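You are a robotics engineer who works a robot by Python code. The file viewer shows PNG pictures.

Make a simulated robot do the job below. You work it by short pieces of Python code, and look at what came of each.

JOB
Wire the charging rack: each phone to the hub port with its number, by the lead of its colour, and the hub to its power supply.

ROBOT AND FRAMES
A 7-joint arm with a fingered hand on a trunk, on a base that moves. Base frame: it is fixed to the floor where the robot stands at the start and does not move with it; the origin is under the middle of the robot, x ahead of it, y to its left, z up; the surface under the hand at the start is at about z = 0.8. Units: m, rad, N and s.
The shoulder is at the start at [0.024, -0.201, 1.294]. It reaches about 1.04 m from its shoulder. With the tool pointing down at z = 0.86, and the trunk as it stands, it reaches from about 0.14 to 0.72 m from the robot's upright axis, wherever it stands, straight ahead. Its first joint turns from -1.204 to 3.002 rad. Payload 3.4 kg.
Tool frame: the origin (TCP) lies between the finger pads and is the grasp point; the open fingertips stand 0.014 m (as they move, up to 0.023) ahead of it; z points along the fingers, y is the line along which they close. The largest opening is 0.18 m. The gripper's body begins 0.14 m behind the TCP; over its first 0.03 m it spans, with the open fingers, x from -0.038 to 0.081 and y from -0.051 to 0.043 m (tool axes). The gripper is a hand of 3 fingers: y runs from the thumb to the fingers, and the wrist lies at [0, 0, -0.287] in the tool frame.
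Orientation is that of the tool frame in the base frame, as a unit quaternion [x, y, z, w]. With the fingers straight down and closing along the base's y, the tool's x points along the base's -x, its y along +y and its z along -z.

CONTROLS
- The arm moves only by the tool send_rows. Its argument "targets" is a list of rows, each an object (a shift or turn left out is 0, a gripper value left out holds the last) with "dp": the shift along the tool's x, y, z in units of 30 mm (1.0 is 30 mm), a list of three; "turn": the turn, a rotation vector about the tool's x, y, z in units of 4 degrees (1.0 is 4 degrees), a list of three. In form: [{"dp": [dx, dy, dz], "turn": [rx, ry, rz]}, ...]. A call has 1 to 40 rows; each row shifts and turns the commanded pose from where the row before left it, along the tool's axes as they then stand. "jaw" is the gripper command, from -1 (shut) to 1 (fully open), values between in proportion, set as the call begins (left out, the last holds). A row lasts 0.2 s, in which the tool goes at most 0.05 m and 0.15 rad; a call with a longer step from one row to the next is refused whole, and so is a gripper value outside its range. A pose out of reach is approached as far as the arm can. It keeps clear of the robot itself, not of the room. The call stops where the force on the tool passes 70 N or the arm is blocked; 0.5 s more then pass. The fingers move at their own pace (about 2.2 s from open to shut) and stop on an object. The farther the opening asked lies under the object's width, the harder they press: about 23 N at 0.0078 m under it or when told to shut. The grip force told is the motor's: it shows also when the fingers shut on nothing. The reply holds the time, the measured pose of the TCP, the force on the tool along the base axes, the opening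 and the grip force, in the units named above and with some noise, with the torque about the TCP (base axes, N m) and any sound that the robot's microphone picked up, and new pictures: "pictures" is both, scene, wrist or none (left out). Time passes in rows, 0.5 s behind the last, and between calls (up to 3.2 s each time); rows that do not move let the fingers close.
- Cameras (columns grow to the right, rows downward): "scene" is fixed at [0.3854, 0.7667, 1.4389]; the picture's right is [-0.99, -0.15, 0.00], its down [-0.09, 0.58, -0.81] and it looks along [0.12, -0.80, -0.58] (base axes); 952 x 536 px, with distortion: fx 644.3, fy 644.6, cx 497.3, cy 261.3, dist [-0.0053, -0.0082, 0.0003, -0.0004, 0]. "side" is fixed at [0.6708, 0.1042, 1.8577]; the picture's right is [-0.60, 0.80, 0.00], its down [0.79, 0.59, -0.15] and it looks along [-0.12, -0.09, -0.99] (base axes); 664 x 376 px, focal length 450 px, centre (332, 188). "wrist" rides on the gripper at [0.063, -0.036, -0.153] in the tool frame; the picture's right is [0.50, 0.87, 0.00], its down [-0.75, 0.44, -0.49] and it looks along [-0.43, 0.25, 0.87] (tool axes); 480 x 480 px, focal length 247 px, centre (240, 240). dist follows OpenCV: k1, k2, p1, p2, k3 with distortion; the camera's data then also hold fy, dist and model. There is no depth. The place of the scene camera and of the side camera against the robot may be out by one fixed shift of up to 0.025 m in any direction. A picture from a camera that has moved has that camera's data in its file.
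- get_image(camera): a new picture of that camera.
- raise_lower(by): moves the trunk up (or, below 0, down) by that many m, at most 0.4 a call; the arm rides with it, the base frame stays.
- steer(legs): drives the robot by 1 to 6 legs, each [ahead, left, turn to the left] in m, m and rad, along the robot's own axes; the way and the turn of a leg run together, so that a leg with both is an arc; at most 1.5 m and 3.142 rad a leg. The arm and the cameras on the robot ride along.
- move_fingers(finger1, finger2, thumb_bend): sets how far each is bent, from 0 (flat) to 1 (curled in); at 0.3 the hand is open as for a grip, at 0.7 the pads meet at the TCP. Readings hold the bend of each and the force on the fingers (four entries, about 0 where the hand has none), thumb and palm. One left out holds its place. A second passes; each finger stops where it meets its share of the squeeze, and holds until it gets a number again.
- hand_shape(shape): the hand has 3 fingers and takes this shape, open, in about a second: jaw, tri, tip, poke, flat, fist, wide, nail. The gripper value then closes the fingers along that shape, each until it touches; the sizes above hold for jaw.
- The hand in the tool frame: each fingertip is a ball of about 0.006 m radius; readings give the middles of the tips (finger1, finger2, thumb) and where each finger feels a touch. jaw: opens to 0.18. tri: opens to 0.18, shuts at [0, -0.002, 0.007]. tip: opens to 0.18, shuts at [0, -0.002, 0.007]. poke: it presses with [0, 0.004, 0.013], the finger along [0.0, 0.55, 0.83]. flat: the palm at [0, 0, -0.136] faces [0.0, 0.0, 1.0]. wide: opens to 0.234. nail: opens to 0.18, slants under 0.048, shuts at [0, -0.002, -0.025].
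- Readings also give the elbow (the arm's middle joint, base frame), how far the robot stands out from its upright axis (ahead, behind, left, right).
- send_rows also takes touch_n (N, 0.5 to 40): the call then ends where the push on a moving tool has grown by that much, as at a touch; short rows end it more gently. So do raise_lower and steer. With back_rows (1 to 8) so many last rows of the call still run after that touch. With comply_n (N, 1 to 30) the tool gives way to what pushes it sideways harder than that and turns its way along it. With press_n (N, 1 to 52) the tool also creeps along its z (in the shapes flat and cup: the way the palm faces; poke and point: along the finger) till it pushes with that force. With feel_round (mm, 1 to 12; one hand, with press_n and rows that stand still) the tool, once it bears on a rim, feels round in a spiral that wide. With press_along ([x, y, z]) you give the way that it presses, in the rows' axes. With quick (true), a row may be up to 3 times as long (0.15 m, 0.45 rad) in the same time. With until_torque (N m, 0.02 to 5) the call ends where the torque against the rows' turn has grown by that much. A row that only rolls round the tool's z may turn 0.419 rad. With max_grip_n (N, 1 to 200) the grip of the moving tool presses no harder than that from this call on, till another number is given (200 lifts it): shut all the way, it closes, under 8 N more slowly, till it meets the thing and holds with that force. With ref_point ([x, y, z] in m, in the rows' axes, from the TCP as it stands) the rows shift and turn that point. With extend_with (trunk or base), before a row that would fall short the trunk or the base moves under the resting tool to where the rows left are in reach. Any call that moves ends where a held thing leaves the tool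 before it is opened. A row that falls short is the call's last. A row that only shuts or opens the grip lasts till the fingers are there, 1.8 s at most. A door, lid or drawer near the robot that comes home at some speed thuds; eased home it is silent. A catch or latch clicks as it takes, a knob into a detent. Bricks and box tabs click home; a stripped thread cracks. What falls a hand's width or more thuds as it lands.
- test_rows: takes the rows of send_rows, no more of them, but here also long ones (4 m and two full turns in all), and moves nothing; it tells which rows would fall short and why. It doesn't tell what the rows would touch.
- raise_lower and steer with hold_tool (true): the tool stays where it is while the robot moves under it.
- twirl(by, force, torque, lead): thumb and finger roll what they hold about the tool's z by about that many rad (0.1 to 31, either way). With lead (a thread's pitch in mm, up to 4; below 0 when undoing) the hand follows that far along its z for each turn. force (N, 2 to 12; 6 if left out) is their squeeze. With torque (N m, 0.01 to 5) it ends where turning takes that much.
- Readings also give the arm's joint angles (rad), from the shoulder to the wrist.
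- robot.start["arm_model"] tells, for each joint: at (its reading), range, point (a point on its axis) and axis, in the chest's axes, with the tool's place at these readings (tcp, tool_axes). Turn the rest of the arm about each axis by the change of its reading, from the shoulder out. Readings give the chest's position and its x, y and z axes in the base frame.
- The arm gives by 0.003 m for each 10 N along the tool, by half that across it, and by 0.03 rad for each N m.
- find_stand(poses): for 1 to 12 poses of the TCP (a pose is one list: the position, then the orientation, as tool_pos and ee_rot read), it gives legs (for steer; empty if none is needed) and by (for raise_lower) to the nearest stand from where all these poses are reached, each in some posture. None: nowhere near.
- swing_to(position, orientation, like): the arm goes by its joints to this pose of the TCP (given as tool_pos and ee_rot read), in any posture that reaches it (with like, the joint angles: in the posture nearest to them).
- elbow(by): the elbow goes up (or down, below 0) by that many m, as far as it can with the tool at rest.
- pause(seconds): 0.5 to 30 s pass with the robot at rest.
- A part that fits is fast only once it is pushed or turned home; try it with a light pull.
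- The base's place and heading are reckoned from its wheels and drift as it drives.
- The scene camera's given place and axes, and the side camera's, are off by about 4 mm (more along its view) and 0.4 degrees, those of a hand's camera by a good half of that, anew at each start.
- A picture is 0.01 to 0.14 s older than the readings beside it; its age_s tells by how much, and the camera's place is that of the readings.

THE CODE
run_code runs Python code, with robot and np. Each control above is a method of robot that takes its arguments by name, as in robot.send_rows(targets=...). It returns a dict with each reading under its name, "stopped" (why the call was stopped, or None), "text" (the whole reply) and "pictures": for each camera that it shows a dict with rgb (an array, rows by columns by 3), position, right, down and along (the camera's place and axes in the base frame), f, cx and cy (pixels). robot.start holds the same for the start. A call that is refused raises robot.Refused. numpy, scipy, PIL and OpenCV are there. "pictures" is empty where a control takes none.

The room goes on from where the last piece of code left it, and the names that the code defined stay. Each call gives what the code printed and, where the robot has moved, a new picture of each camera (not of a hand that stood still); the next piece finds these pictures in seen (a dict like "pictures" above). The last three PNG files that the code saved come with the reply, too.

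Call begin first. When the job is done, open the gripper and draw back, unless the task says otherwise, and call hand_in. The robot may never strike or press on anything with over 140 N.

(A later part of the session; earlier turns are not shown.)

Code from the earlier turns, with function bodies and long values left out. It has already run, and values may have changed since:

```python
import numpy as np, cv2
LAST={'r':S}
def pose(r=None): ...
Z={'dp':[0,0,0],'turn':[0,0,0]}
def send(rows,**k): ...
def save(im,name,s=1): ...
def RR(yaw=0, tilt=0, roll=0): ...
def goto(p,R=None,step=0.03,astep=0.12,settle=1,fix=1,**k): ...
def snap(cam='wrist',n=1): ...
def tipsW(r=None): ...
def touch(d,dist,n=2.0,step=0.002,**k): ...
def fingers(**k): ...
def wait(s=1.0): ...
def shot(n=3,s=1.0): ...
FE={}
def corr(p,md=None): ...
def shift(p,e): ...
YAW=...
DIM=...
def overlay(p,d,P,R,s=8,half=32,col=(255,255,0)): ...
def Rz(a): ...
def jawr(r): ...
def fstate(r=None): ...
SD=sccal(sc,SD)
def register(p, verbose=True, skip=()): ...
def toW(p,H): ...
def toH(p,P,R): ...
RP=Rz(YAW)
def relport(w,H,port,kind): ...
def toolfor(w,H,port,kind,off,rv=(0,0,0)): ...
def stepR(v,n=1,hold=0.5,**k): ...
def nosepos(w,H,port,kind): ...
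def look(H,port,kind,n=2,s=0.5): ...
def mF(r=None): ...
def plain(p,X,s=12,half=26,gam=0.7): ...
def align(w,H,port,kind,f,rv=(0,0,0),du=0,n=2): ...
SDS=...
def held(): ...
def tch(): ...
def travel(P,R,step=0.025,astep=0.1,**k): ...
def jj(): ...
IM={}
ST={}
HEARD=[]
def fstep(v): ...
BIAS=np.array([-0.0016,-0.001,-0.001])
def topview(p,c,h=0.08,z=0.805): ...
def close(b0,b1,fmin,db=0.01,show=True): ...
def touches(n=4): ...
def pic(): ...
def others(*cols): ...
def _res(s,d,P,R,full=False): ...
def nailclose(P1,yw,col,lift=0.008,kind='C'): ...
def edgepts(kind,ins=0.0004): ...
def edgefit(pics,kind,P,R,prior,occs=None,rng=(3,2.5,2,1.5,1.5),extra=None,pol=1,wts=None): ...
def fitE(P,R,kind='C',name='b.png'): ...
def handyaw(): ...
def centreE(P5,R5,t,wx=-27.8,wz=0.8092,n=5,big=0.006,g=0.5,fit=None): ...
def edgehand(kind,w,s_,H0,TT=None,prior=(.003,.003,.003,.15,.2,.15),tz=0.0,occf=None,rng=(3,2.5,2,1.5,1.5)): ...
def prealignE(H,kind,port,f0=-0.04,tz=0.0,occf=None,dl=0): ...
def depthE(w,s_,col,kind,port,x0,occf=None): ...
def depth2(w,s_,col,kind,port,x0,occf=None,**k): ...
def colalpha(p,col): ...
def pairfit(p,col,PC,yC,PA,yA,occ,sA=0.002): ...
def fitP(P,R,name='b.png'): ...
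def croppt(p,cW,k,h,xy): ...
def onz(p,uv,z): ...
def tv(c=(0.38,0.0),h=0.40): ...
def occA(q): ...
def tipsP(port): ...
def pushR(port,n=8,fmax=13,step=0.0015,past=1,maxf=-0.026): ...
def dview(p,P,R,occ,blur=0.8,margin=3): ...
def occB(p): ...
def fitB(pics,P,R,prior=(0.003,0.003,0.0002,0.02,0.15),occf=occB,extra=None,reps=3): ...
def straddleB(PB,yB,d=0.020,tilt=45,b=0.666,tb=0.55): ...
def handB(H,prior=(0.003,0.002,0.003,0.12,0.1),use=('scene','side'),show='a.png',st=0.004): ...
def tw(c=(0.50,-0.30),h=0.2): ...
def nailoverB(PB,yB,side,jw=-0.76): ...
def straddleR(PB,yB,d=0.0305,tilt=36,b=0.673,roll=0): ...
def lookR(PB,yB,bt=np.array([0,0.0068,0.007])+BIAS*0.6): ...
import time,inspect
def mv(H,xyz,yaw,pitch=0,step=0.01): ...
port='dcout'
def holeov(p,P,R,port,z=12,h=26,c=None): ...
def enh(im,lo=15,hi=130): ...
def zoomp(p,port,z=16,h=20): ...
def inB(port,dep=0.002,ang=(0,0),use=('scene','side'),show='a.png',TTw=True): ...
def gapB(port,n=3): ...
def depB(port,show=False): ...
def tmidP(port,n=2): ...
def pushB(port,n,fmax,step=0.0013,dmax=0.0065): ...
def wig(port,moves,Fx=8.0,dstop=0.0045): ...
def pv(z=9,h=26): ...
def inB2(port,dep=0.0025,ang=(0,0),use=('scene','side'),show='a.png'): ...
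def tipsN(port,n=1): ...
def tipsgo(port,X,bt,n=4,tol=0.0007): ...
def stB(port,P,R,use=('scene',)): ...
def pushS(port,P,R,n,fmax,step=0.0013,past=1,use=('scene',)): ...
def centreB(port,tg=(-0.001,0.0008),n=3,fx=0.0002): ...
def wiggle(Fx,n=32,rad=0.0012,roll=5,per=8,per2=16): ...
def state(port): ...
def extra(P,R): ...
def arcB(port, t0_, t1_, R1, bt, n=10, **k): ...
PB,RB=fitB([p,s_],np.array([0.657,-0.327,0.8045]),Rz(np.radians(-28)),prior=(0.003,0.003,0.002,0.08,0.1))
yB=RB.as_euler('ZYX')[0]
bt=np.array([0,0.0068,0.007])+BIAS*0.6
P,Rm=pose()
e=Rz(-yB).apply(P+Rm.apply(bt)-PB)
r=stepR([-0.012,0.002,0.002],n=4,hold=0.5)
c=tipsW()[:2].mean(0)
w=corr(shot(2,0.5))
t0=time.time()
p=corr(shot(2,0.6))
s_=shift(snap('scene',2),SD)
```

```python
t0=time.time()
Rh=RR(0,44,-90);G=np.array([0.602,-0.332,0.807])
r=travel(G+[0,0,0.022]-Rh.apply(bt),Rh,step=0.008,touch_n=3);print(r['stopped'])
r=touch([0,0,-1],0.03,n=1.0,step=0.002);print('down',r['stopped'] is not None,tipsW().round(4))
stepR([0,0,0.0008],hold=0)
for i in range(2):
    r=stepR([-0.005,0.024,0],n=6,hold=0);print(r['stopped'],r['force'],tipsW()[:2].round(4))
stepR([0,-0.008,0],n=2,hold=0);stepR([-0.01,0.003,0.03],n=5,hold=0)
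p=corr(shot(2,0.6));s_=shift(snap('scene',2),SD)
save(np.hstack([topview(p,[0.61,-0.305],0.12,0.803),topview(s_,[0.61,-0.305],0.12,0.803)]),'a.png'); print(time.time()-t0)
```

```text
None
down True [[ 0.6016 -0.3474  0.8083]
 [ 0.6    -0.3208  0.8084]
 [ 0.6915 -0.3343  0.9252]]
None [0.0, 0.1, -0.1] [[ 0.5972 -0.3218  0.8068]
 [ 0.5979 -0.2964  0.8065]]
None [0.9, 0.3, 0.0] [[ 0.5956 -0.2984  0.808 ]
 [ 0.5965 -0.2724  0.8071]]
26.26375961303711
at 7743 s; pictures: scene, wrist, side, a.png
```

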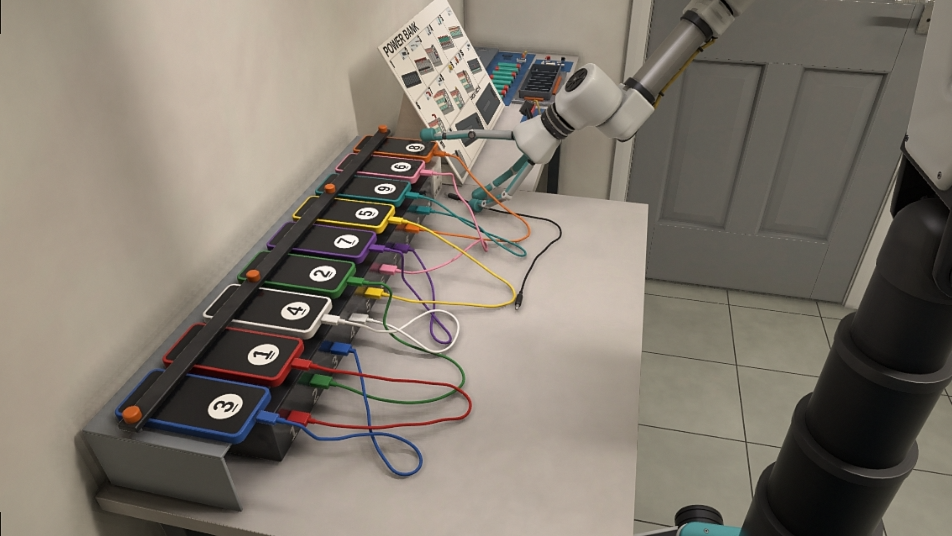

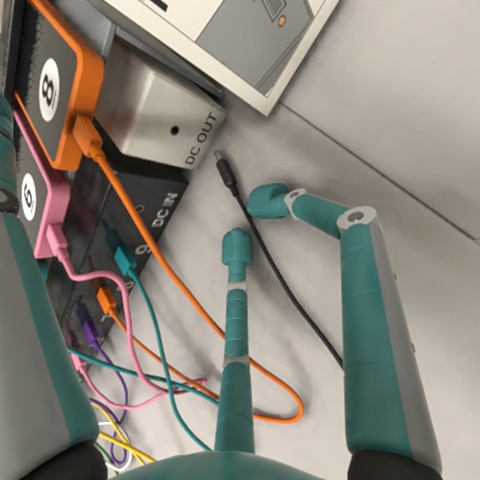

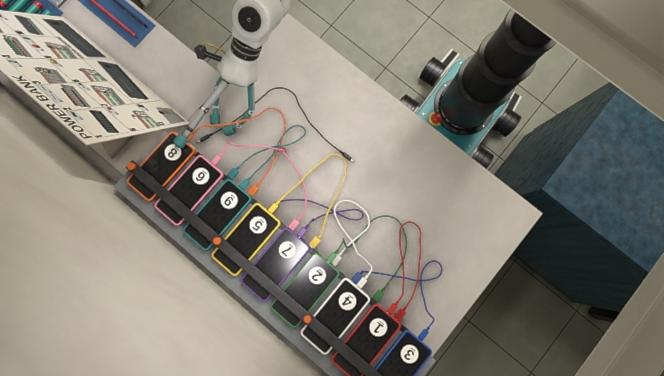

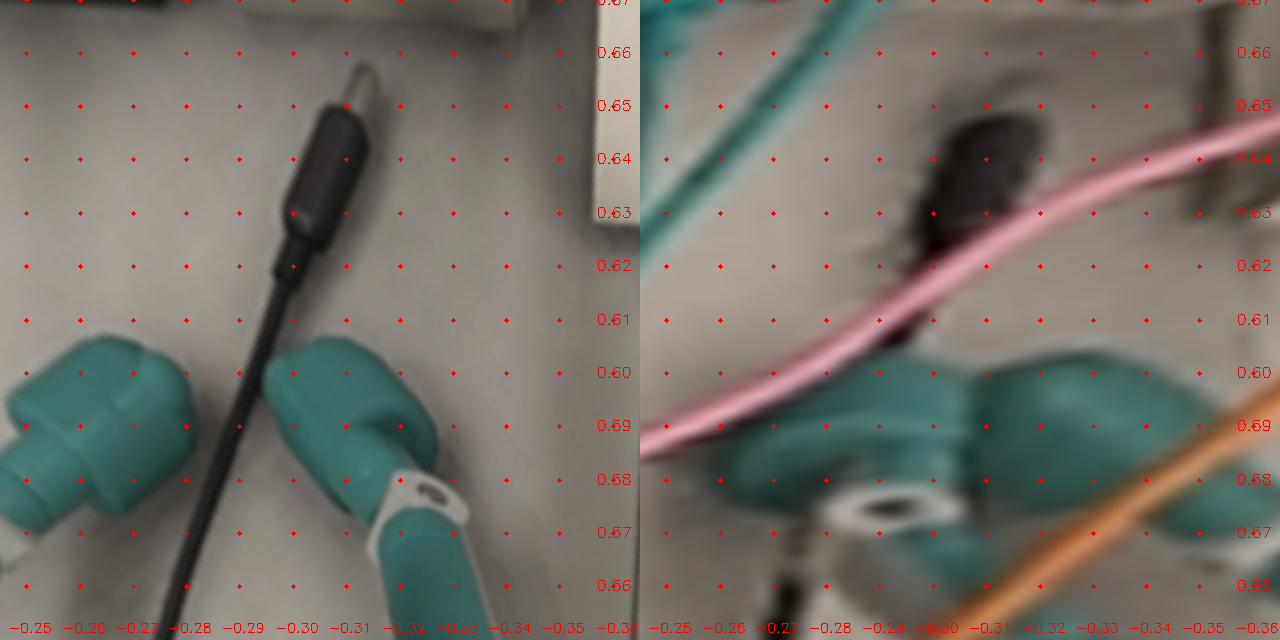

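```python
t0=time.time()
def pickB(PB,RB,hy,tilt=44,d=0.0205):
    yB=RB.as_euler('ZYX')[0];Rh=RR(hy,tilt,-90);G=PB+RB.apply([-d,0,0]);G[2]=0.807;bt=np.array([0,0.0068,0.007])+BIAS*0.6
    r=travel(G+Rz(yB).apply([-0.012,0,0.026])-Rh.apply(bt),Rh,step=0.01,touch_n=3)
    goto(G+[0,0,0.008]-Rh.apply(bt),Rh,fix=0,step=0.005,touch_n=2)
    ST['F0']=mF(wait(0.6))
    for i in range(2):
        P,Rm=pose();e=(G-(P+Rm.apply(bt)))*[1,1,0]
        if np.abs(e).max()<0.001: break
        stepR(RP.inv().apply(e*0.6),hold=0)
    r=touch([0,0,-1],0.016,n=1.0,step=0.0012)
    for i in range(2):
        P,Rm=pose();e=Rz(-yB).apply(P+Rm.apply(bt)-PB);print('mid',(e*1e3).round(1))
        if abs(e[1])<0.001 or i: break
        stepR(RP.inv().apply(Rz(yB).apply([0,-e[1]*0.8,0.0008])),hold=0)
    close(0.678,0.678,1)
    r=touch([0,0,-1],0.005,n=1.2,step=0.001);print(r['stopped'] is not None,tipsW()[:2,2].round(4),r['finger forces'][:2])
    close(0.686,0.686,1)
    if min(LAST['r']['finger forces'][:2])<1.5: close(0.691,0.691,1)
    w=corr(shot(2,0.5));save(np.hstack([overlay(w,DIM['B'],PB,RB,10,32),plain(w,PB+Rz(yB).apply([-0.02,0,0]),10,32)]),'b.png');return w
PB,RB=fitB([p],np.array([0.648,-0.310,0.8043]),Rz(np.radians(-22)))
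w=pickB(PB,RB,-19);print(time.time()-t0)
```

```text
B [ 0.6453 -0.3112  0.8045] yaw,pitch [-21.2   0.6] +- [0.27 0.21 0.25] [1.2 0.9] rms 4.8
mid [-21.3   0.9   4.4]
0.678 [[12.0, 6.8, 7.1], [-11.7, 6.9, 8.2]] [0.0, 0.0] [0.67, 0.67] [0.8078 0.8069]
True [0.8066 0.8072] [1.7, 1.7]
0.686 [[9.9, 4.8, 7.2], [-9.0, 4.1, 5.3]] [3.3, 3.3] [0.68, 0.68] [0.8083 0.8101]
22.258275032043457
at 7754 s; pictures: scene, wrist, side, b.png
```

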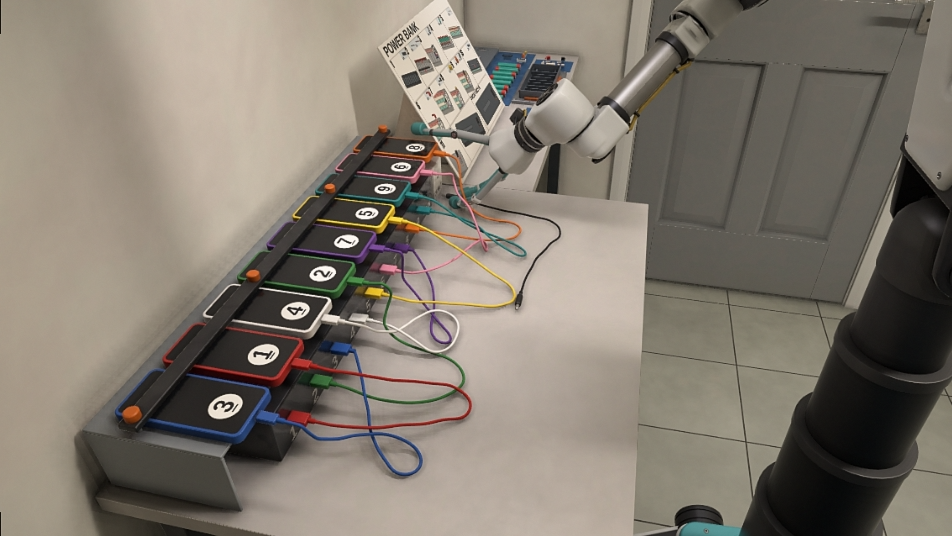

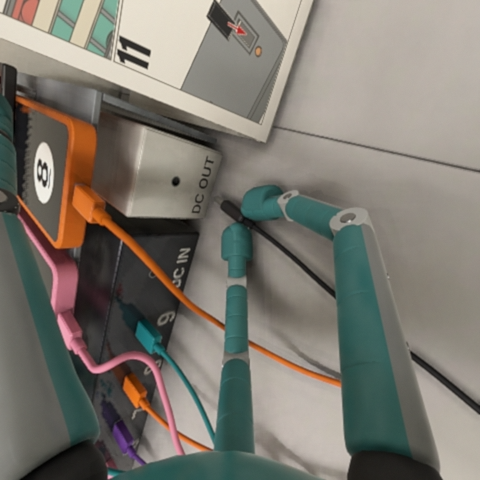

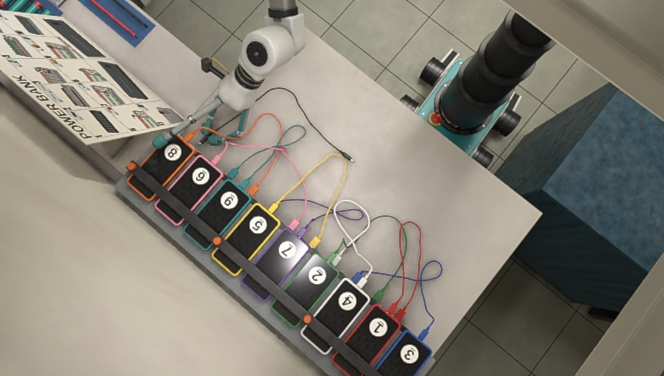

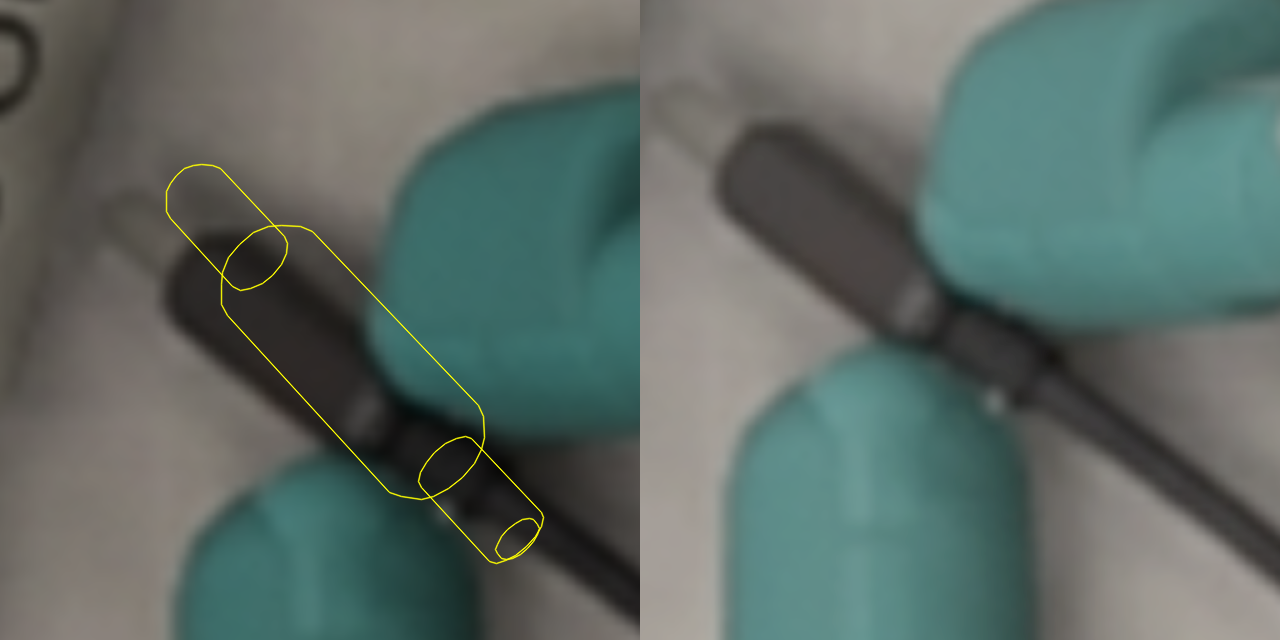

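```python
t0=time.time()
r=stepR([-0.006,0.001,0.003],n=3,hold=0.5);close(0.693,0.693,1);held()
w=corr(shot(1,0.5));c=tipsW()[:2].mean(0);Rg=Rz(np.radians(-12));H=toH(w,c+Rg.apply([0.0205,0.001,-0.0035]),Rg)
r=stepR([-0.012,0,0.03],n=6,hold=0.5);held();fstate()
def handB2(H,use=('scene','side'),show='a.png',prior=(0.003,0.003,0.003,0.08,0.12)):
    w=register(corr(shot(2,0.5)),False);V={k:shift(snap(k,3),{'scene':SD,'side':SDS}[k]) for k in ('scene','side')};Pt,Rt=w['tool'];TW=Pt+Rt.apply(touches(1));P,R=toW(w,H)
    def extra(P,R):
        t=R.inv().apply(TW-P);return np.r_[15*(t[:,1].mean()+0.001)/0.002,15*(t[:,2].mean()-0.002)/0.003]
    P,R=fitB([w]+[V[k] for k in use],P,R,prior=prior,extra=extra,reps=4)
    print('touch',(R.inv().apply(TW-P)*1e3).round(1).tolist(),'ff',LAST['r']['finger forces'][:2])
    save(np.hstack([overlay(w,DIM['B'],P,R,10,32),overlay(V['scene'],DIM['B'],P,R,20,16),overlay(V['side'],DIM['B'],P,R,20,16)]),show);return toH(w,P,R),w
H,w=handB2(H);relport(w,H,port,'B');print(time.time()-t0)
```

```text
0.693 [[7.9, 4.8, 7.9], [-11.2, 5.0, 8.9]] [5.0, 5.0] [0.69, 0.67] [0.811  0.8103]
tips [[7.5, 3.3, 6.3], [-11.0, 6.0, 10.1], [0.1, -137.4, -14.4]] f 4.9 4.9 0.0 g 4.8 w 0.1286 F [0.1, 0.04, -0.28] z 0.8512
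B [ 0.6323 -0.306   0.8388] yaw,pitch [-18.4  -1.8] +- [0.38 0.25 0.49] [1.8 1.3] rms 5.3
touch [[-20.9, -6.5, 4.7], [-21.4, 3.1, 2.9]] ff [4.9, 4.8]
nose to dcout (f,l,u) mm [-26.97   5.     0.13] roll,pitch,yaw [ -0.2  -1.8 -15.2]
22.15948176383972
at 7760 s; pictures: scene, wrist, side, a.png
```

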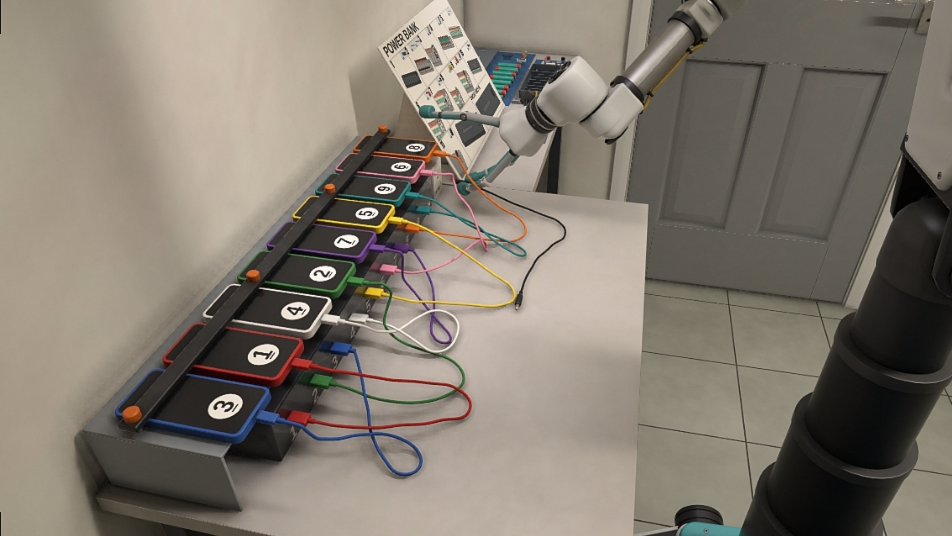

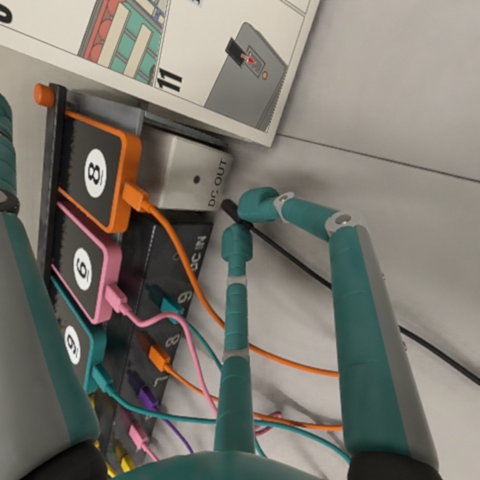

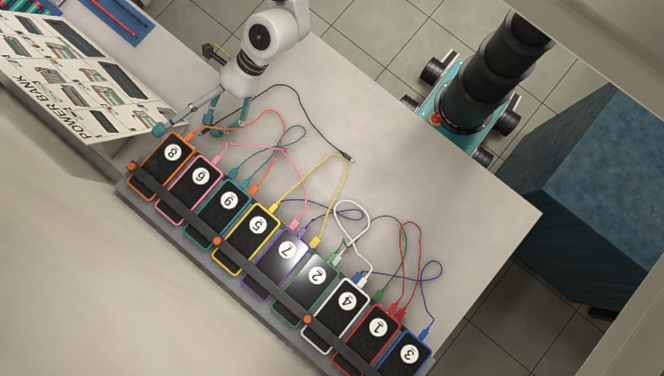

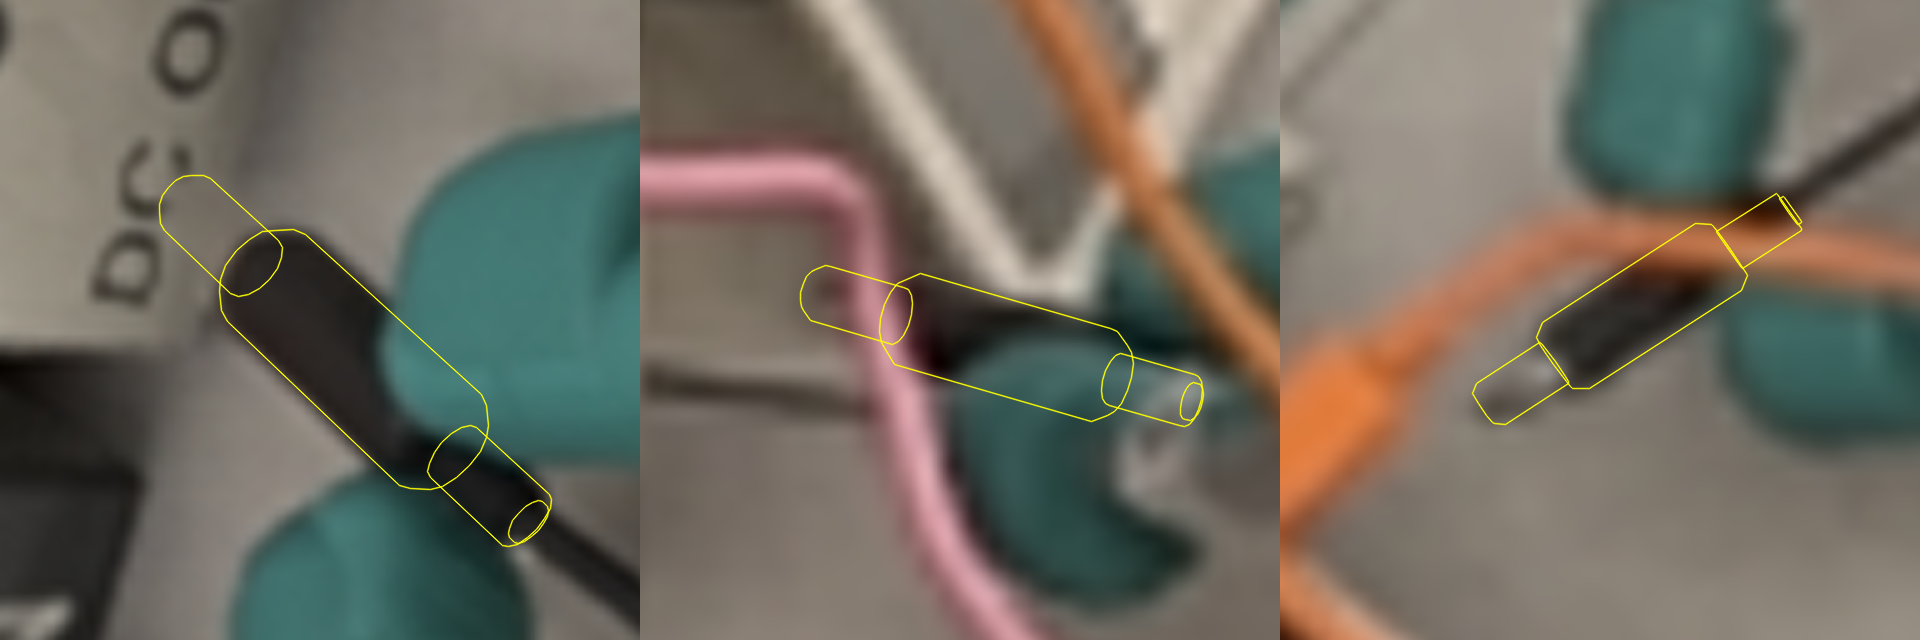

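```python
t0=time.time()
r=travel(*toolfor(w,H,port,'B',[-0.014,0,0]),step=0.006,astep=0.05,touch_n=3);held()
H,w=handB2(H,use=('scene',),show='b.png',prior=(0.0015,0.001,0.001,0.04,0.06));relport(w,H,port,'B');fstate()
w=align(w,H,port,'B',-0.003,n=2);held()
save(holeov(w,*toW(w,H),port,16,20),'a.png');print(time.time()-t0)
```

```text
B [ 0.6455 -0.314   0.837 ] yaw,pitch [-4.   1.2] +- [0.22 0.15 0.31] [1.8 1.2] rms 3.8
touch [[-24.2, -7.3, 5.3], [-23.3, 3.2, 3.3]] ff [4.9, 4.8]
nose to dcout (f,l,u) mm [-12.99   0.16  -2.21] roll,pitch,yaw [-0.   1.2 -0.8]
tips [[6.6, 3.6, 6.9], [-11.0, 6.0, 10.1], [0.1, -137.4, -14.4]] f 4.9 4.8 0.0 g 5.1 w 0.1285 F [0.28, -0.17, -0.01] z 0.8511
aligned [-2.42 -0.17 -0.34]
23.732848167419434
at 7766 s; pictures: scene, wrist, side, b.png, a.png
```

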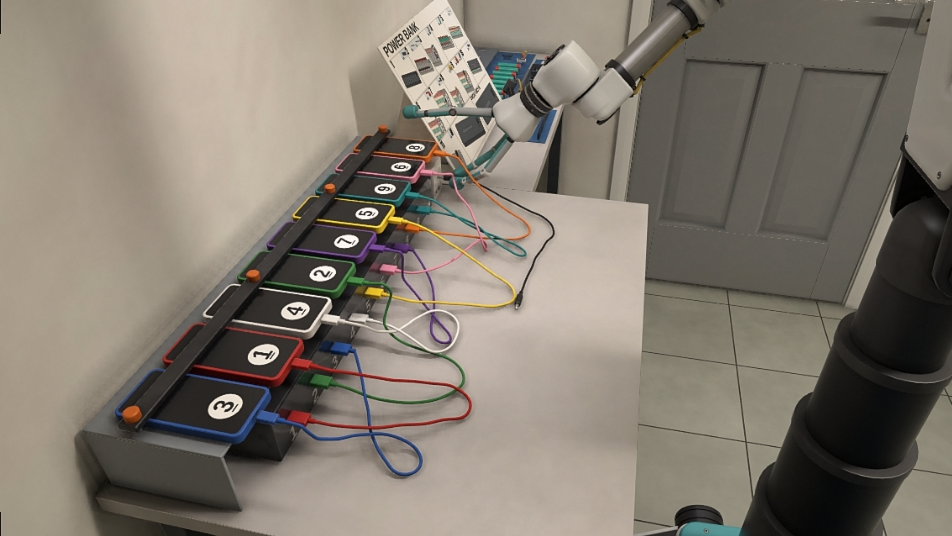

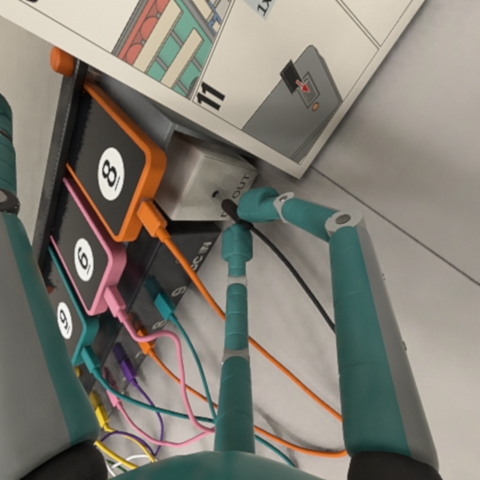

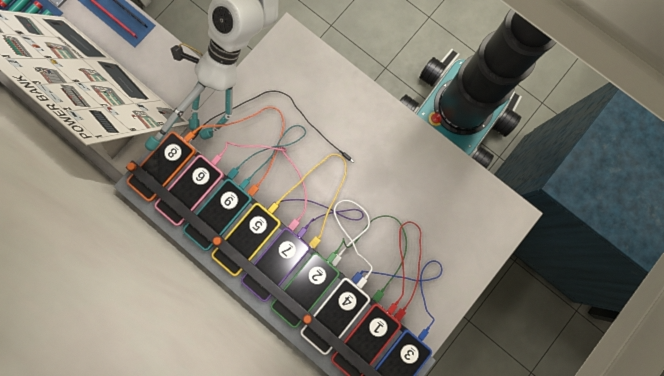

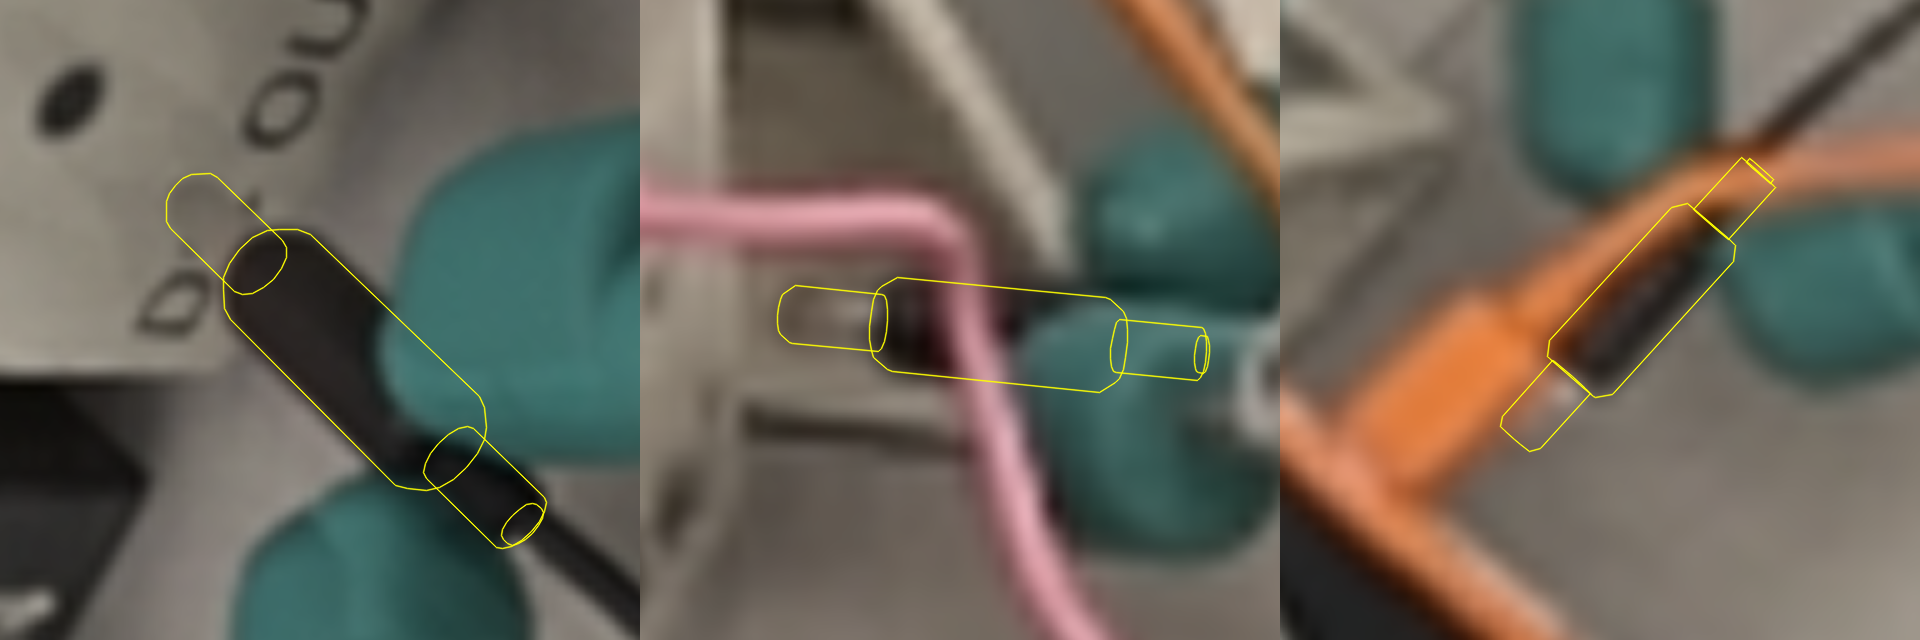

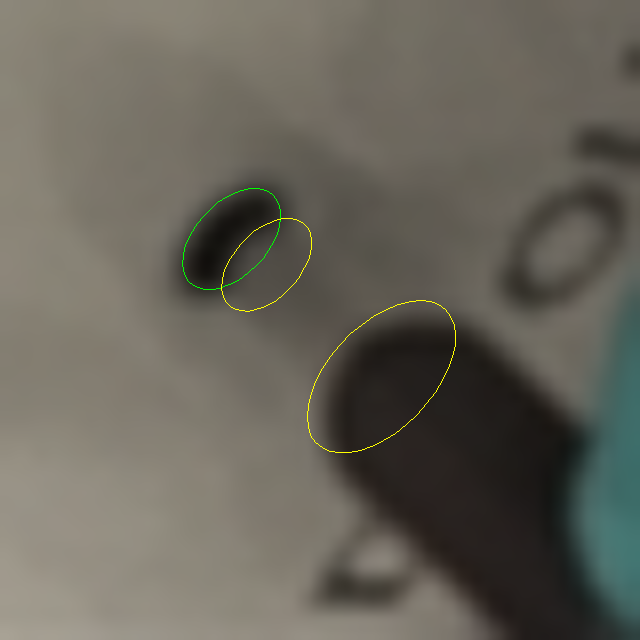

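```python
t0=time.time()
ST['F0']=mF(wait(0.7));ST['n0']=len(HEARD)
def enterB(port,H,n,fmax,first=None):
    ims=[];w,o=look(H,port,'B',n=1);F=np.zeros(3)
    for i in range(n):
        up=0.00022*max(0,-F[0])
        F=fstep(np.array([0.0013,-0.5*o[1] if abs(o[1])>0.0004 else 0,0.5*(up-o[2]) if abs(up-o[2])>0.0004 else 0]))
        w,d=depB(port);o=nosepos(w,H,port,'B');print('   ',(o*1e3).round(2),'depth',round(d*1e3,1))
        if F[0]<-1: ims.append(enh(plain(w,FE[port]+RP.apply([-0.012,0,0]),12,26),10,170))
        if F[0]<-fmax or min(LAST['r']['finger forces'][:2])<2 or (first and F[0]<-first): break
    if ims: save(np.hstack(ims[-3:]),'a.png')
    fstate();return F
F=enterB(port,H,7,4.0,first=2.6);print(time.time()-t0)
```

```text
F [-0.7 -0.   0.1] [5.0, 5.0]
    [-1.21 -0.12  0.22] depth 8.5
  F [-1.6 -0.1  0.2] [5.2, 4.9]
    [0.07 0.24 0.63] depth 8.5
  F [-2.6  0.1  0.3] [5.4, 5.1]
    [1.4  0.25 1.07] depth 0.3
tips [[7.2, 4.4, 6.7], [-11.3, 6.9, 10.4], [0.1, -137.4, -14.4]] f 5.2 5.0 0.1 g 5.8 w 0.1289 F [-2.37, 0.17, 0.56] z 0.8542
21.799524784088135
at 7773 s; pictures: scene, wrist, side, a.png
```

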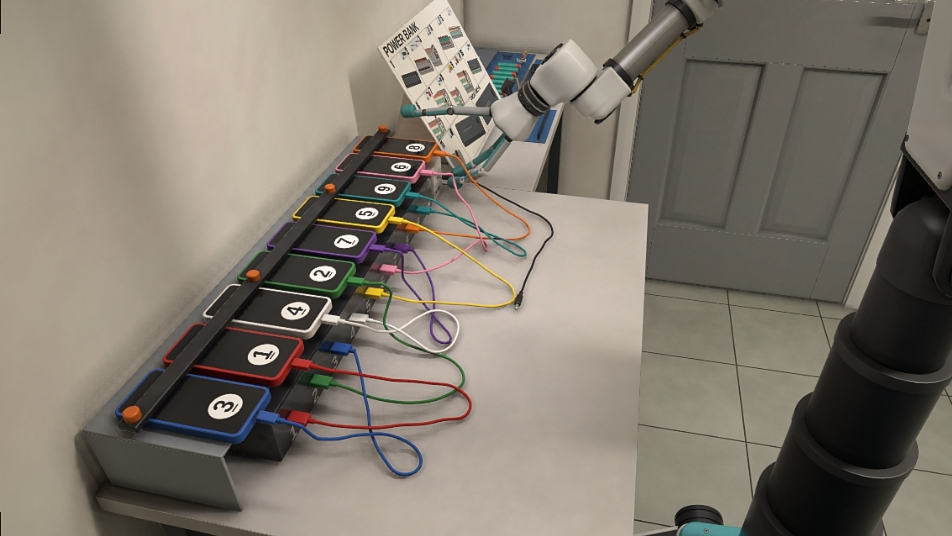

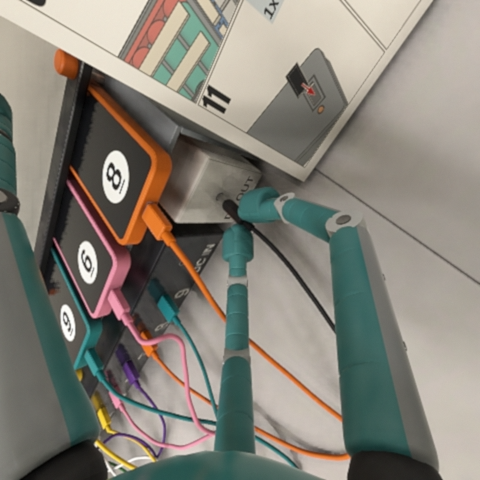

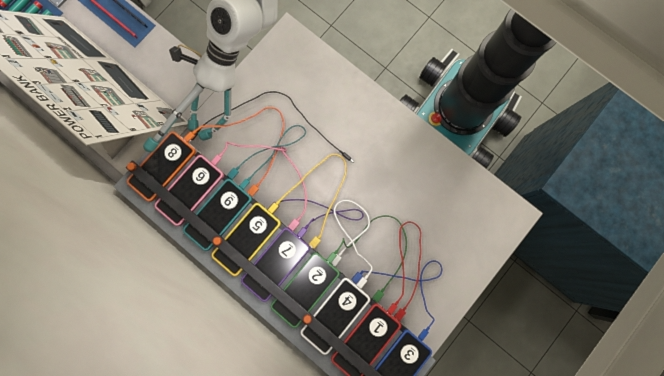

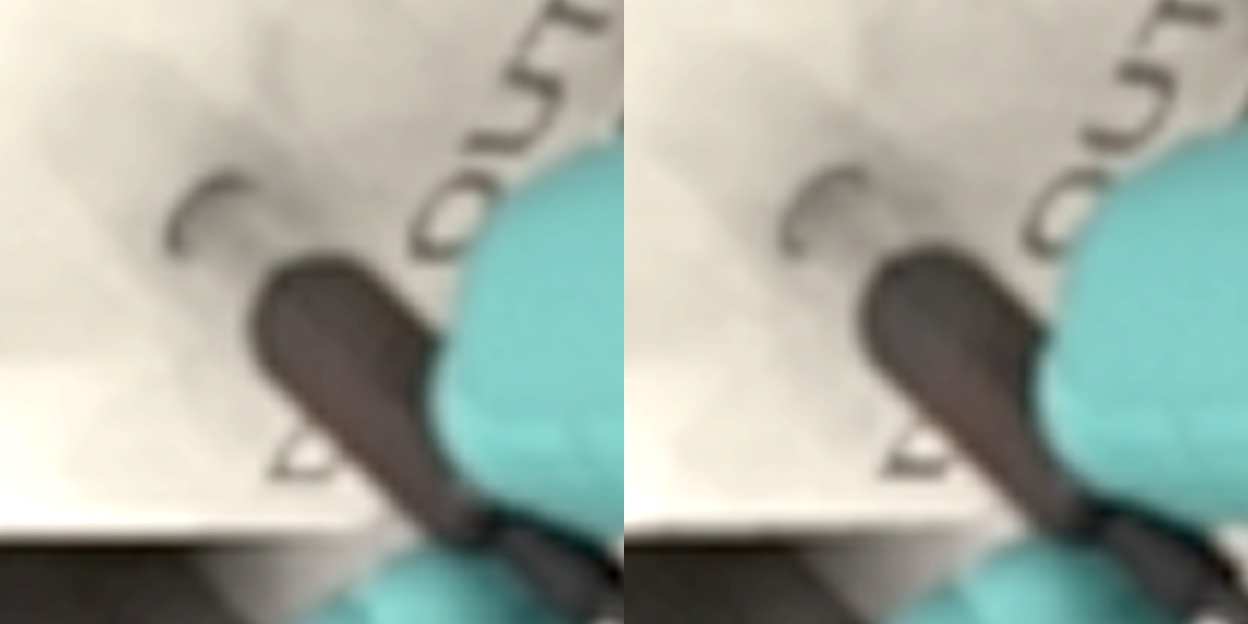

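```python
t0=time.time()
for i in range(4):
    F=fstep(np.array([0.0012,0.0002,-0.0005 if i<3 else 0]))
    if F[0]<-4.1 or min(LAST['r']['finger forces'][:2])<2: break
F,d,t,i1=state(port); s_=shift(snap('scene',2),SD); save(np.hstack([i1,plain(s_,FE[port]+RP.apply([-0.014,0,0]),12,26)]),'a.png'); fstate(); print(time.time()-t0)
```

```text
F [-3.  -0.2 -0.2] [5.4, 5.1]
  F [-3.6 -0.4  0.5] [5.6, 5.2]
  F [-4.  -0.4  0.4] [5.5, 5.1]
  F [-4.8 -0.3  0.3] [5.4, 5.2]
F [-4.4 -0.4  0.4] ff [5.5, 5.1] depth 0.9 touch [-30.1  -0.7   1.7] []
tips [[6.6, 4.6, 7.2], [-11.3, 8.2, 9.8], [0.1, -137.4, -14.4]] f 5.5 5.1 0.0 g 5.3 w 0.1305 F [-4.31, -0.23, 0.08] z 0.8517
18.12516975402832
at 7779 s; pictures: scene, wrist, side, a.png
```

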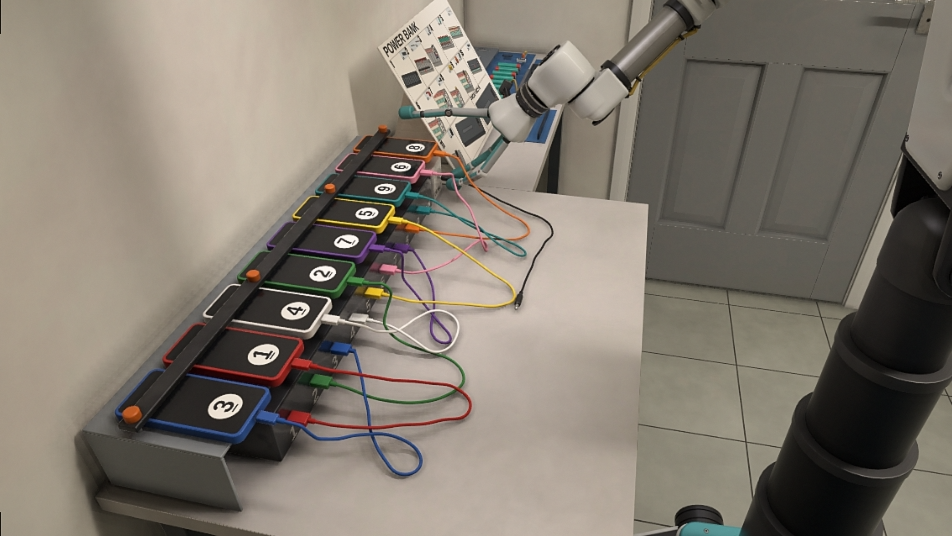

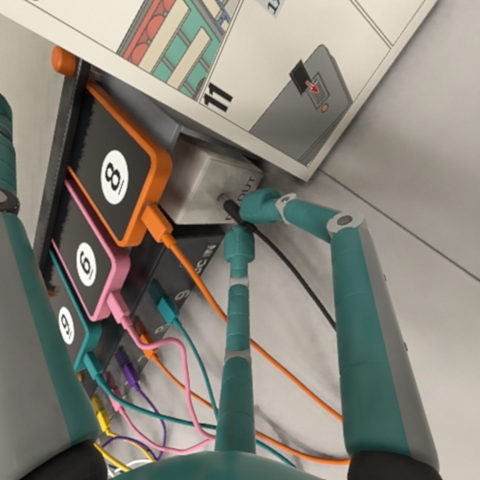

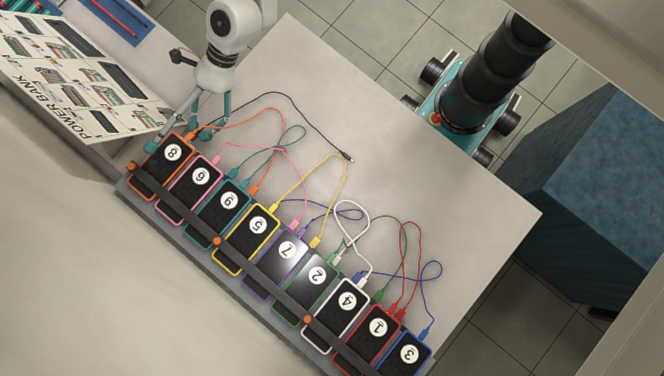

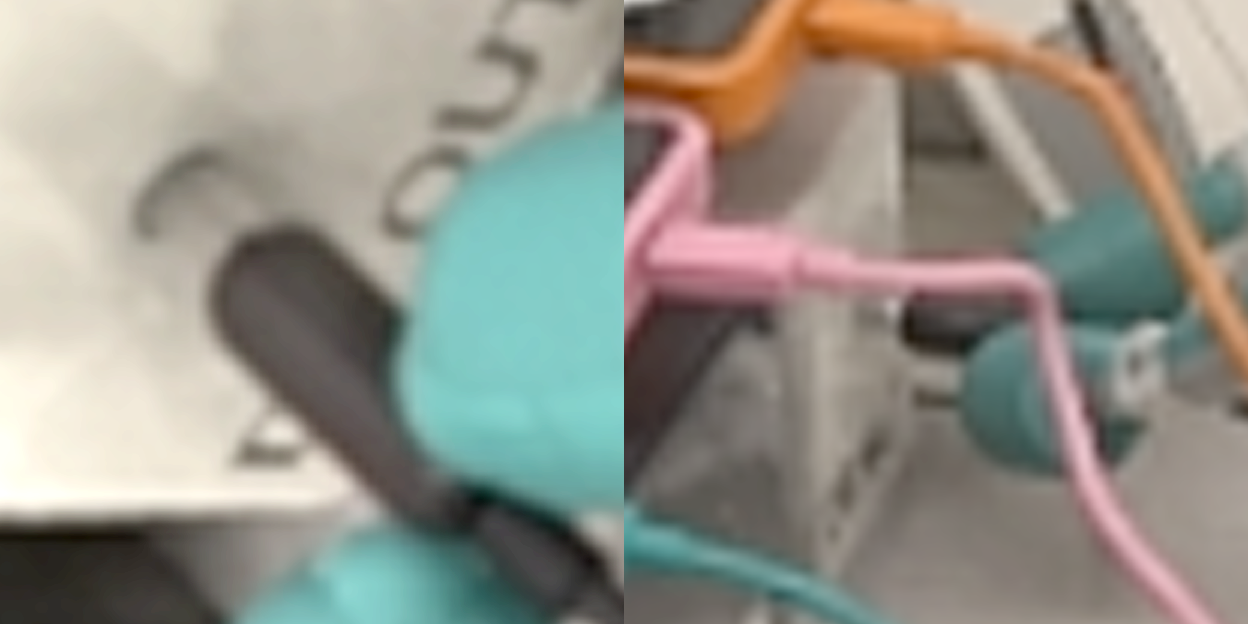

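```python
t0=time.time()
for i in range(2):
    F=fstep(np.array([0.0011,-0.0003,0.0003]))
    if F[0]<-5.2 or F[0]>-3.5: break
w,d=depB(port);print('depth',round(d*1e3,1));fstate()
for i in range(4):
    if F[0]>-2.6: break
    F=fstep(np.array([-0.0015,0,-0.0002]))
fingers(finger1=0.683,finger2=0.683);fstate();fingers(finger1=0.664,finger2=0.664)
stepR([-0.014,0,0],n=4,hold=0)
Pi,Ri,d,rr,t=stB(port,FE[port]+RP.apply([-0.0075,0,0]),RP)
save(np.hstack([overlay(IM['st'][0],DIM['B'],Pi,Ri,10,32),overlay(IM['st'][1],DIM['B'],Pi,Ri,20,16)]),'a.png');print(time.time()-t0)
```

```text
F [-5.   0.2  0.3] [5.6, 5.1]
  F [-5.1 -0.4  0.2] [5.5, 5.2]
depth 8.7
tips [[6.6, 4.6, 7.2], [-10.7, 8.7, 10.3], [0.1, -137.4, -14.4]] f 5.5 5.2 0.0 g 5.5 w 0.1306 F [-5.16, -0.13, 0.22] z 0.8514
  F [-3.1  0.4  0.4] [4.8, 4.7]
  F [-1.9  0.5 -0. ] [4.5, 4.8]
tips [[8.5, 4.2, 7.0], [-8.9, 10.0, 9.8], [0.1, -137.4, -14.4]] f 0.0 2.7 0.1 g 1.0 w 0.1306 F [-0.14, 0.49, 0.63] z 0.8524
    depth 1.6 rear [-31.1  -1.5  -3.7] tips/plug [[-36.4, -13.6, 7.4], [-35.8, 12.2, 6.6]]
29.332082748413086
at 7789 s; pictures: scene, wrist, side, a.png
```

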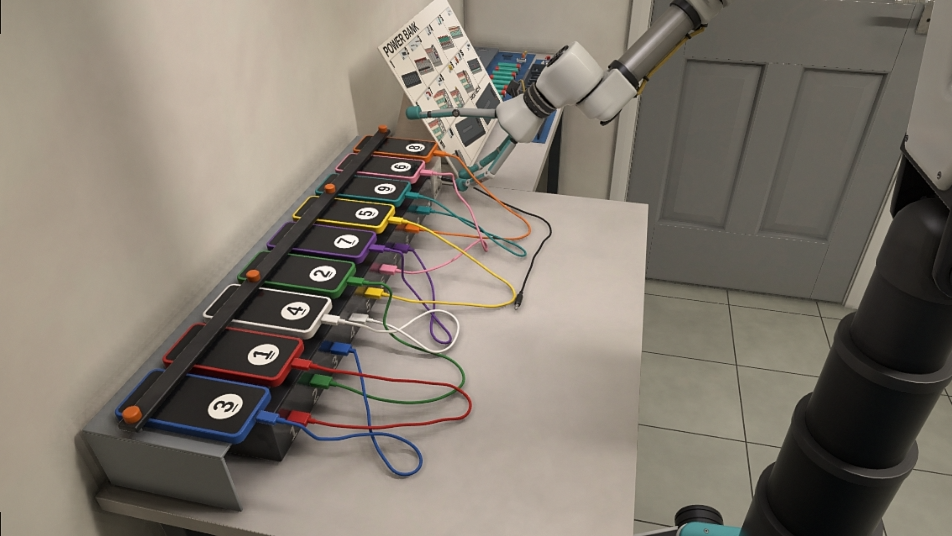

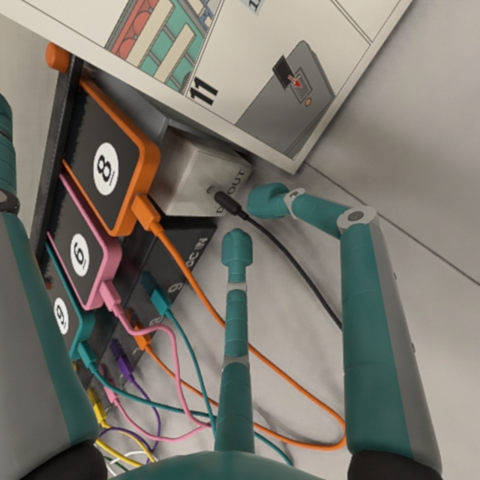

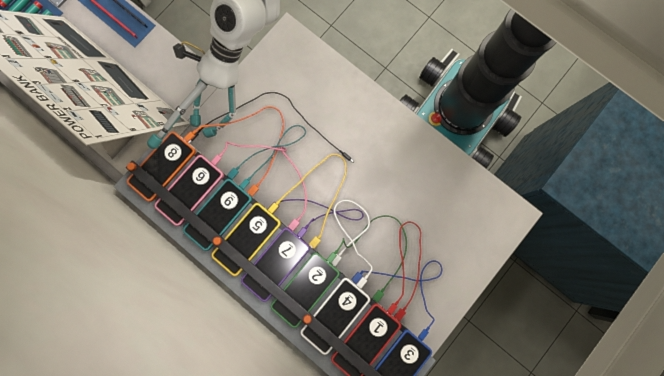

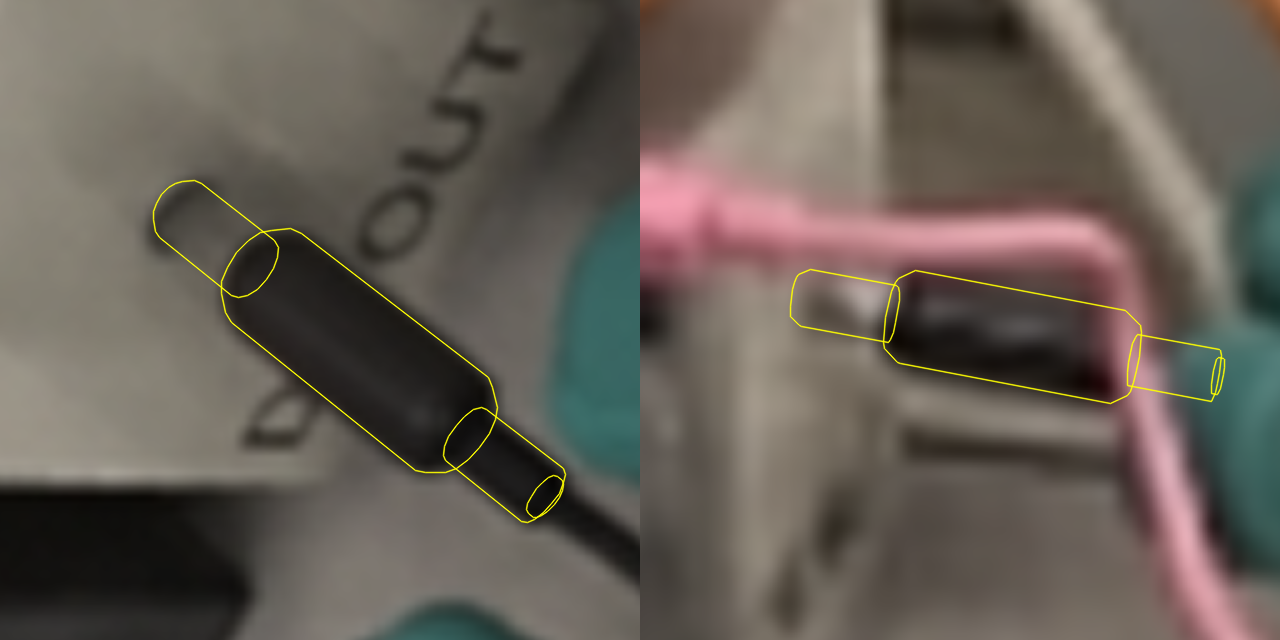

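```python
t0=time.time()
def tochuck(port,tilt=73,jw=0.028,back=-0.075,tg=(-0.027,-0.0015,-0.0005)):
    fingers(finger1=0.645,finger2=0.645)
    Rh=RR(np.degrees(YAW),tilt,-90);c=np.array([0,0,0.007]);R=pose()[1]
    r=goto(FE[port]+RP.apply([back,0,0.004])-R.apply([0,0.010,0.007]),R,fix=0,step=0.008,touch_n=2.5);print(r['stopped'])
    r=travel(FE[port]+RP.apply([back,0,0.006])-Rh.apply(c),Rh,step=0.008,astep=0.07,touch_n=3);print(r['stopped'])
    send([Z]*10,jaw=jawr(jw),max_grip_n=12);fstate();jj()
    r=goto(FE[port]+RP.apply([-0.048,tg[1],tg[2]])-Rh.apply(c),Rh,fix=0,step=0.006,touch_n=2);print(r['stopped'],tipsW().round(4))
    w=corr(shot(2,0.5));s_=shift(snap('scene',2),SD);c=FE[port]+RP.apply([-0.03,0,0]);save(np.hstack([plain(w,c,8,40),plain(s_,c,8,40)]),'a.png')
tochuck(port);print(time.time()-t0)
```

```text
None
None
tips [[23.7, 14.5, 6.8], [-24.5, 14.6, 7.6], [-0.2, -28.4, 6.4]] f 0.1 0.0 0.0 g 0.0 w 0.043 F [0.04, -0.03, 0.1] z 0.8461
q [0.1, 1.13, -0.99, 1.37, -1.48, -0.63, -0.35] elbow [0.08, -0.38, 1.19]
None [[ 0.6137 -0.3377  0.8249]
 [ 0.6171 -0.2896  0.8245]
 [ 0.6271 -0.3145  0.866 ]]
27.058050870895386
at 7799 s; pictures: scene, wrist, side, a.png
```

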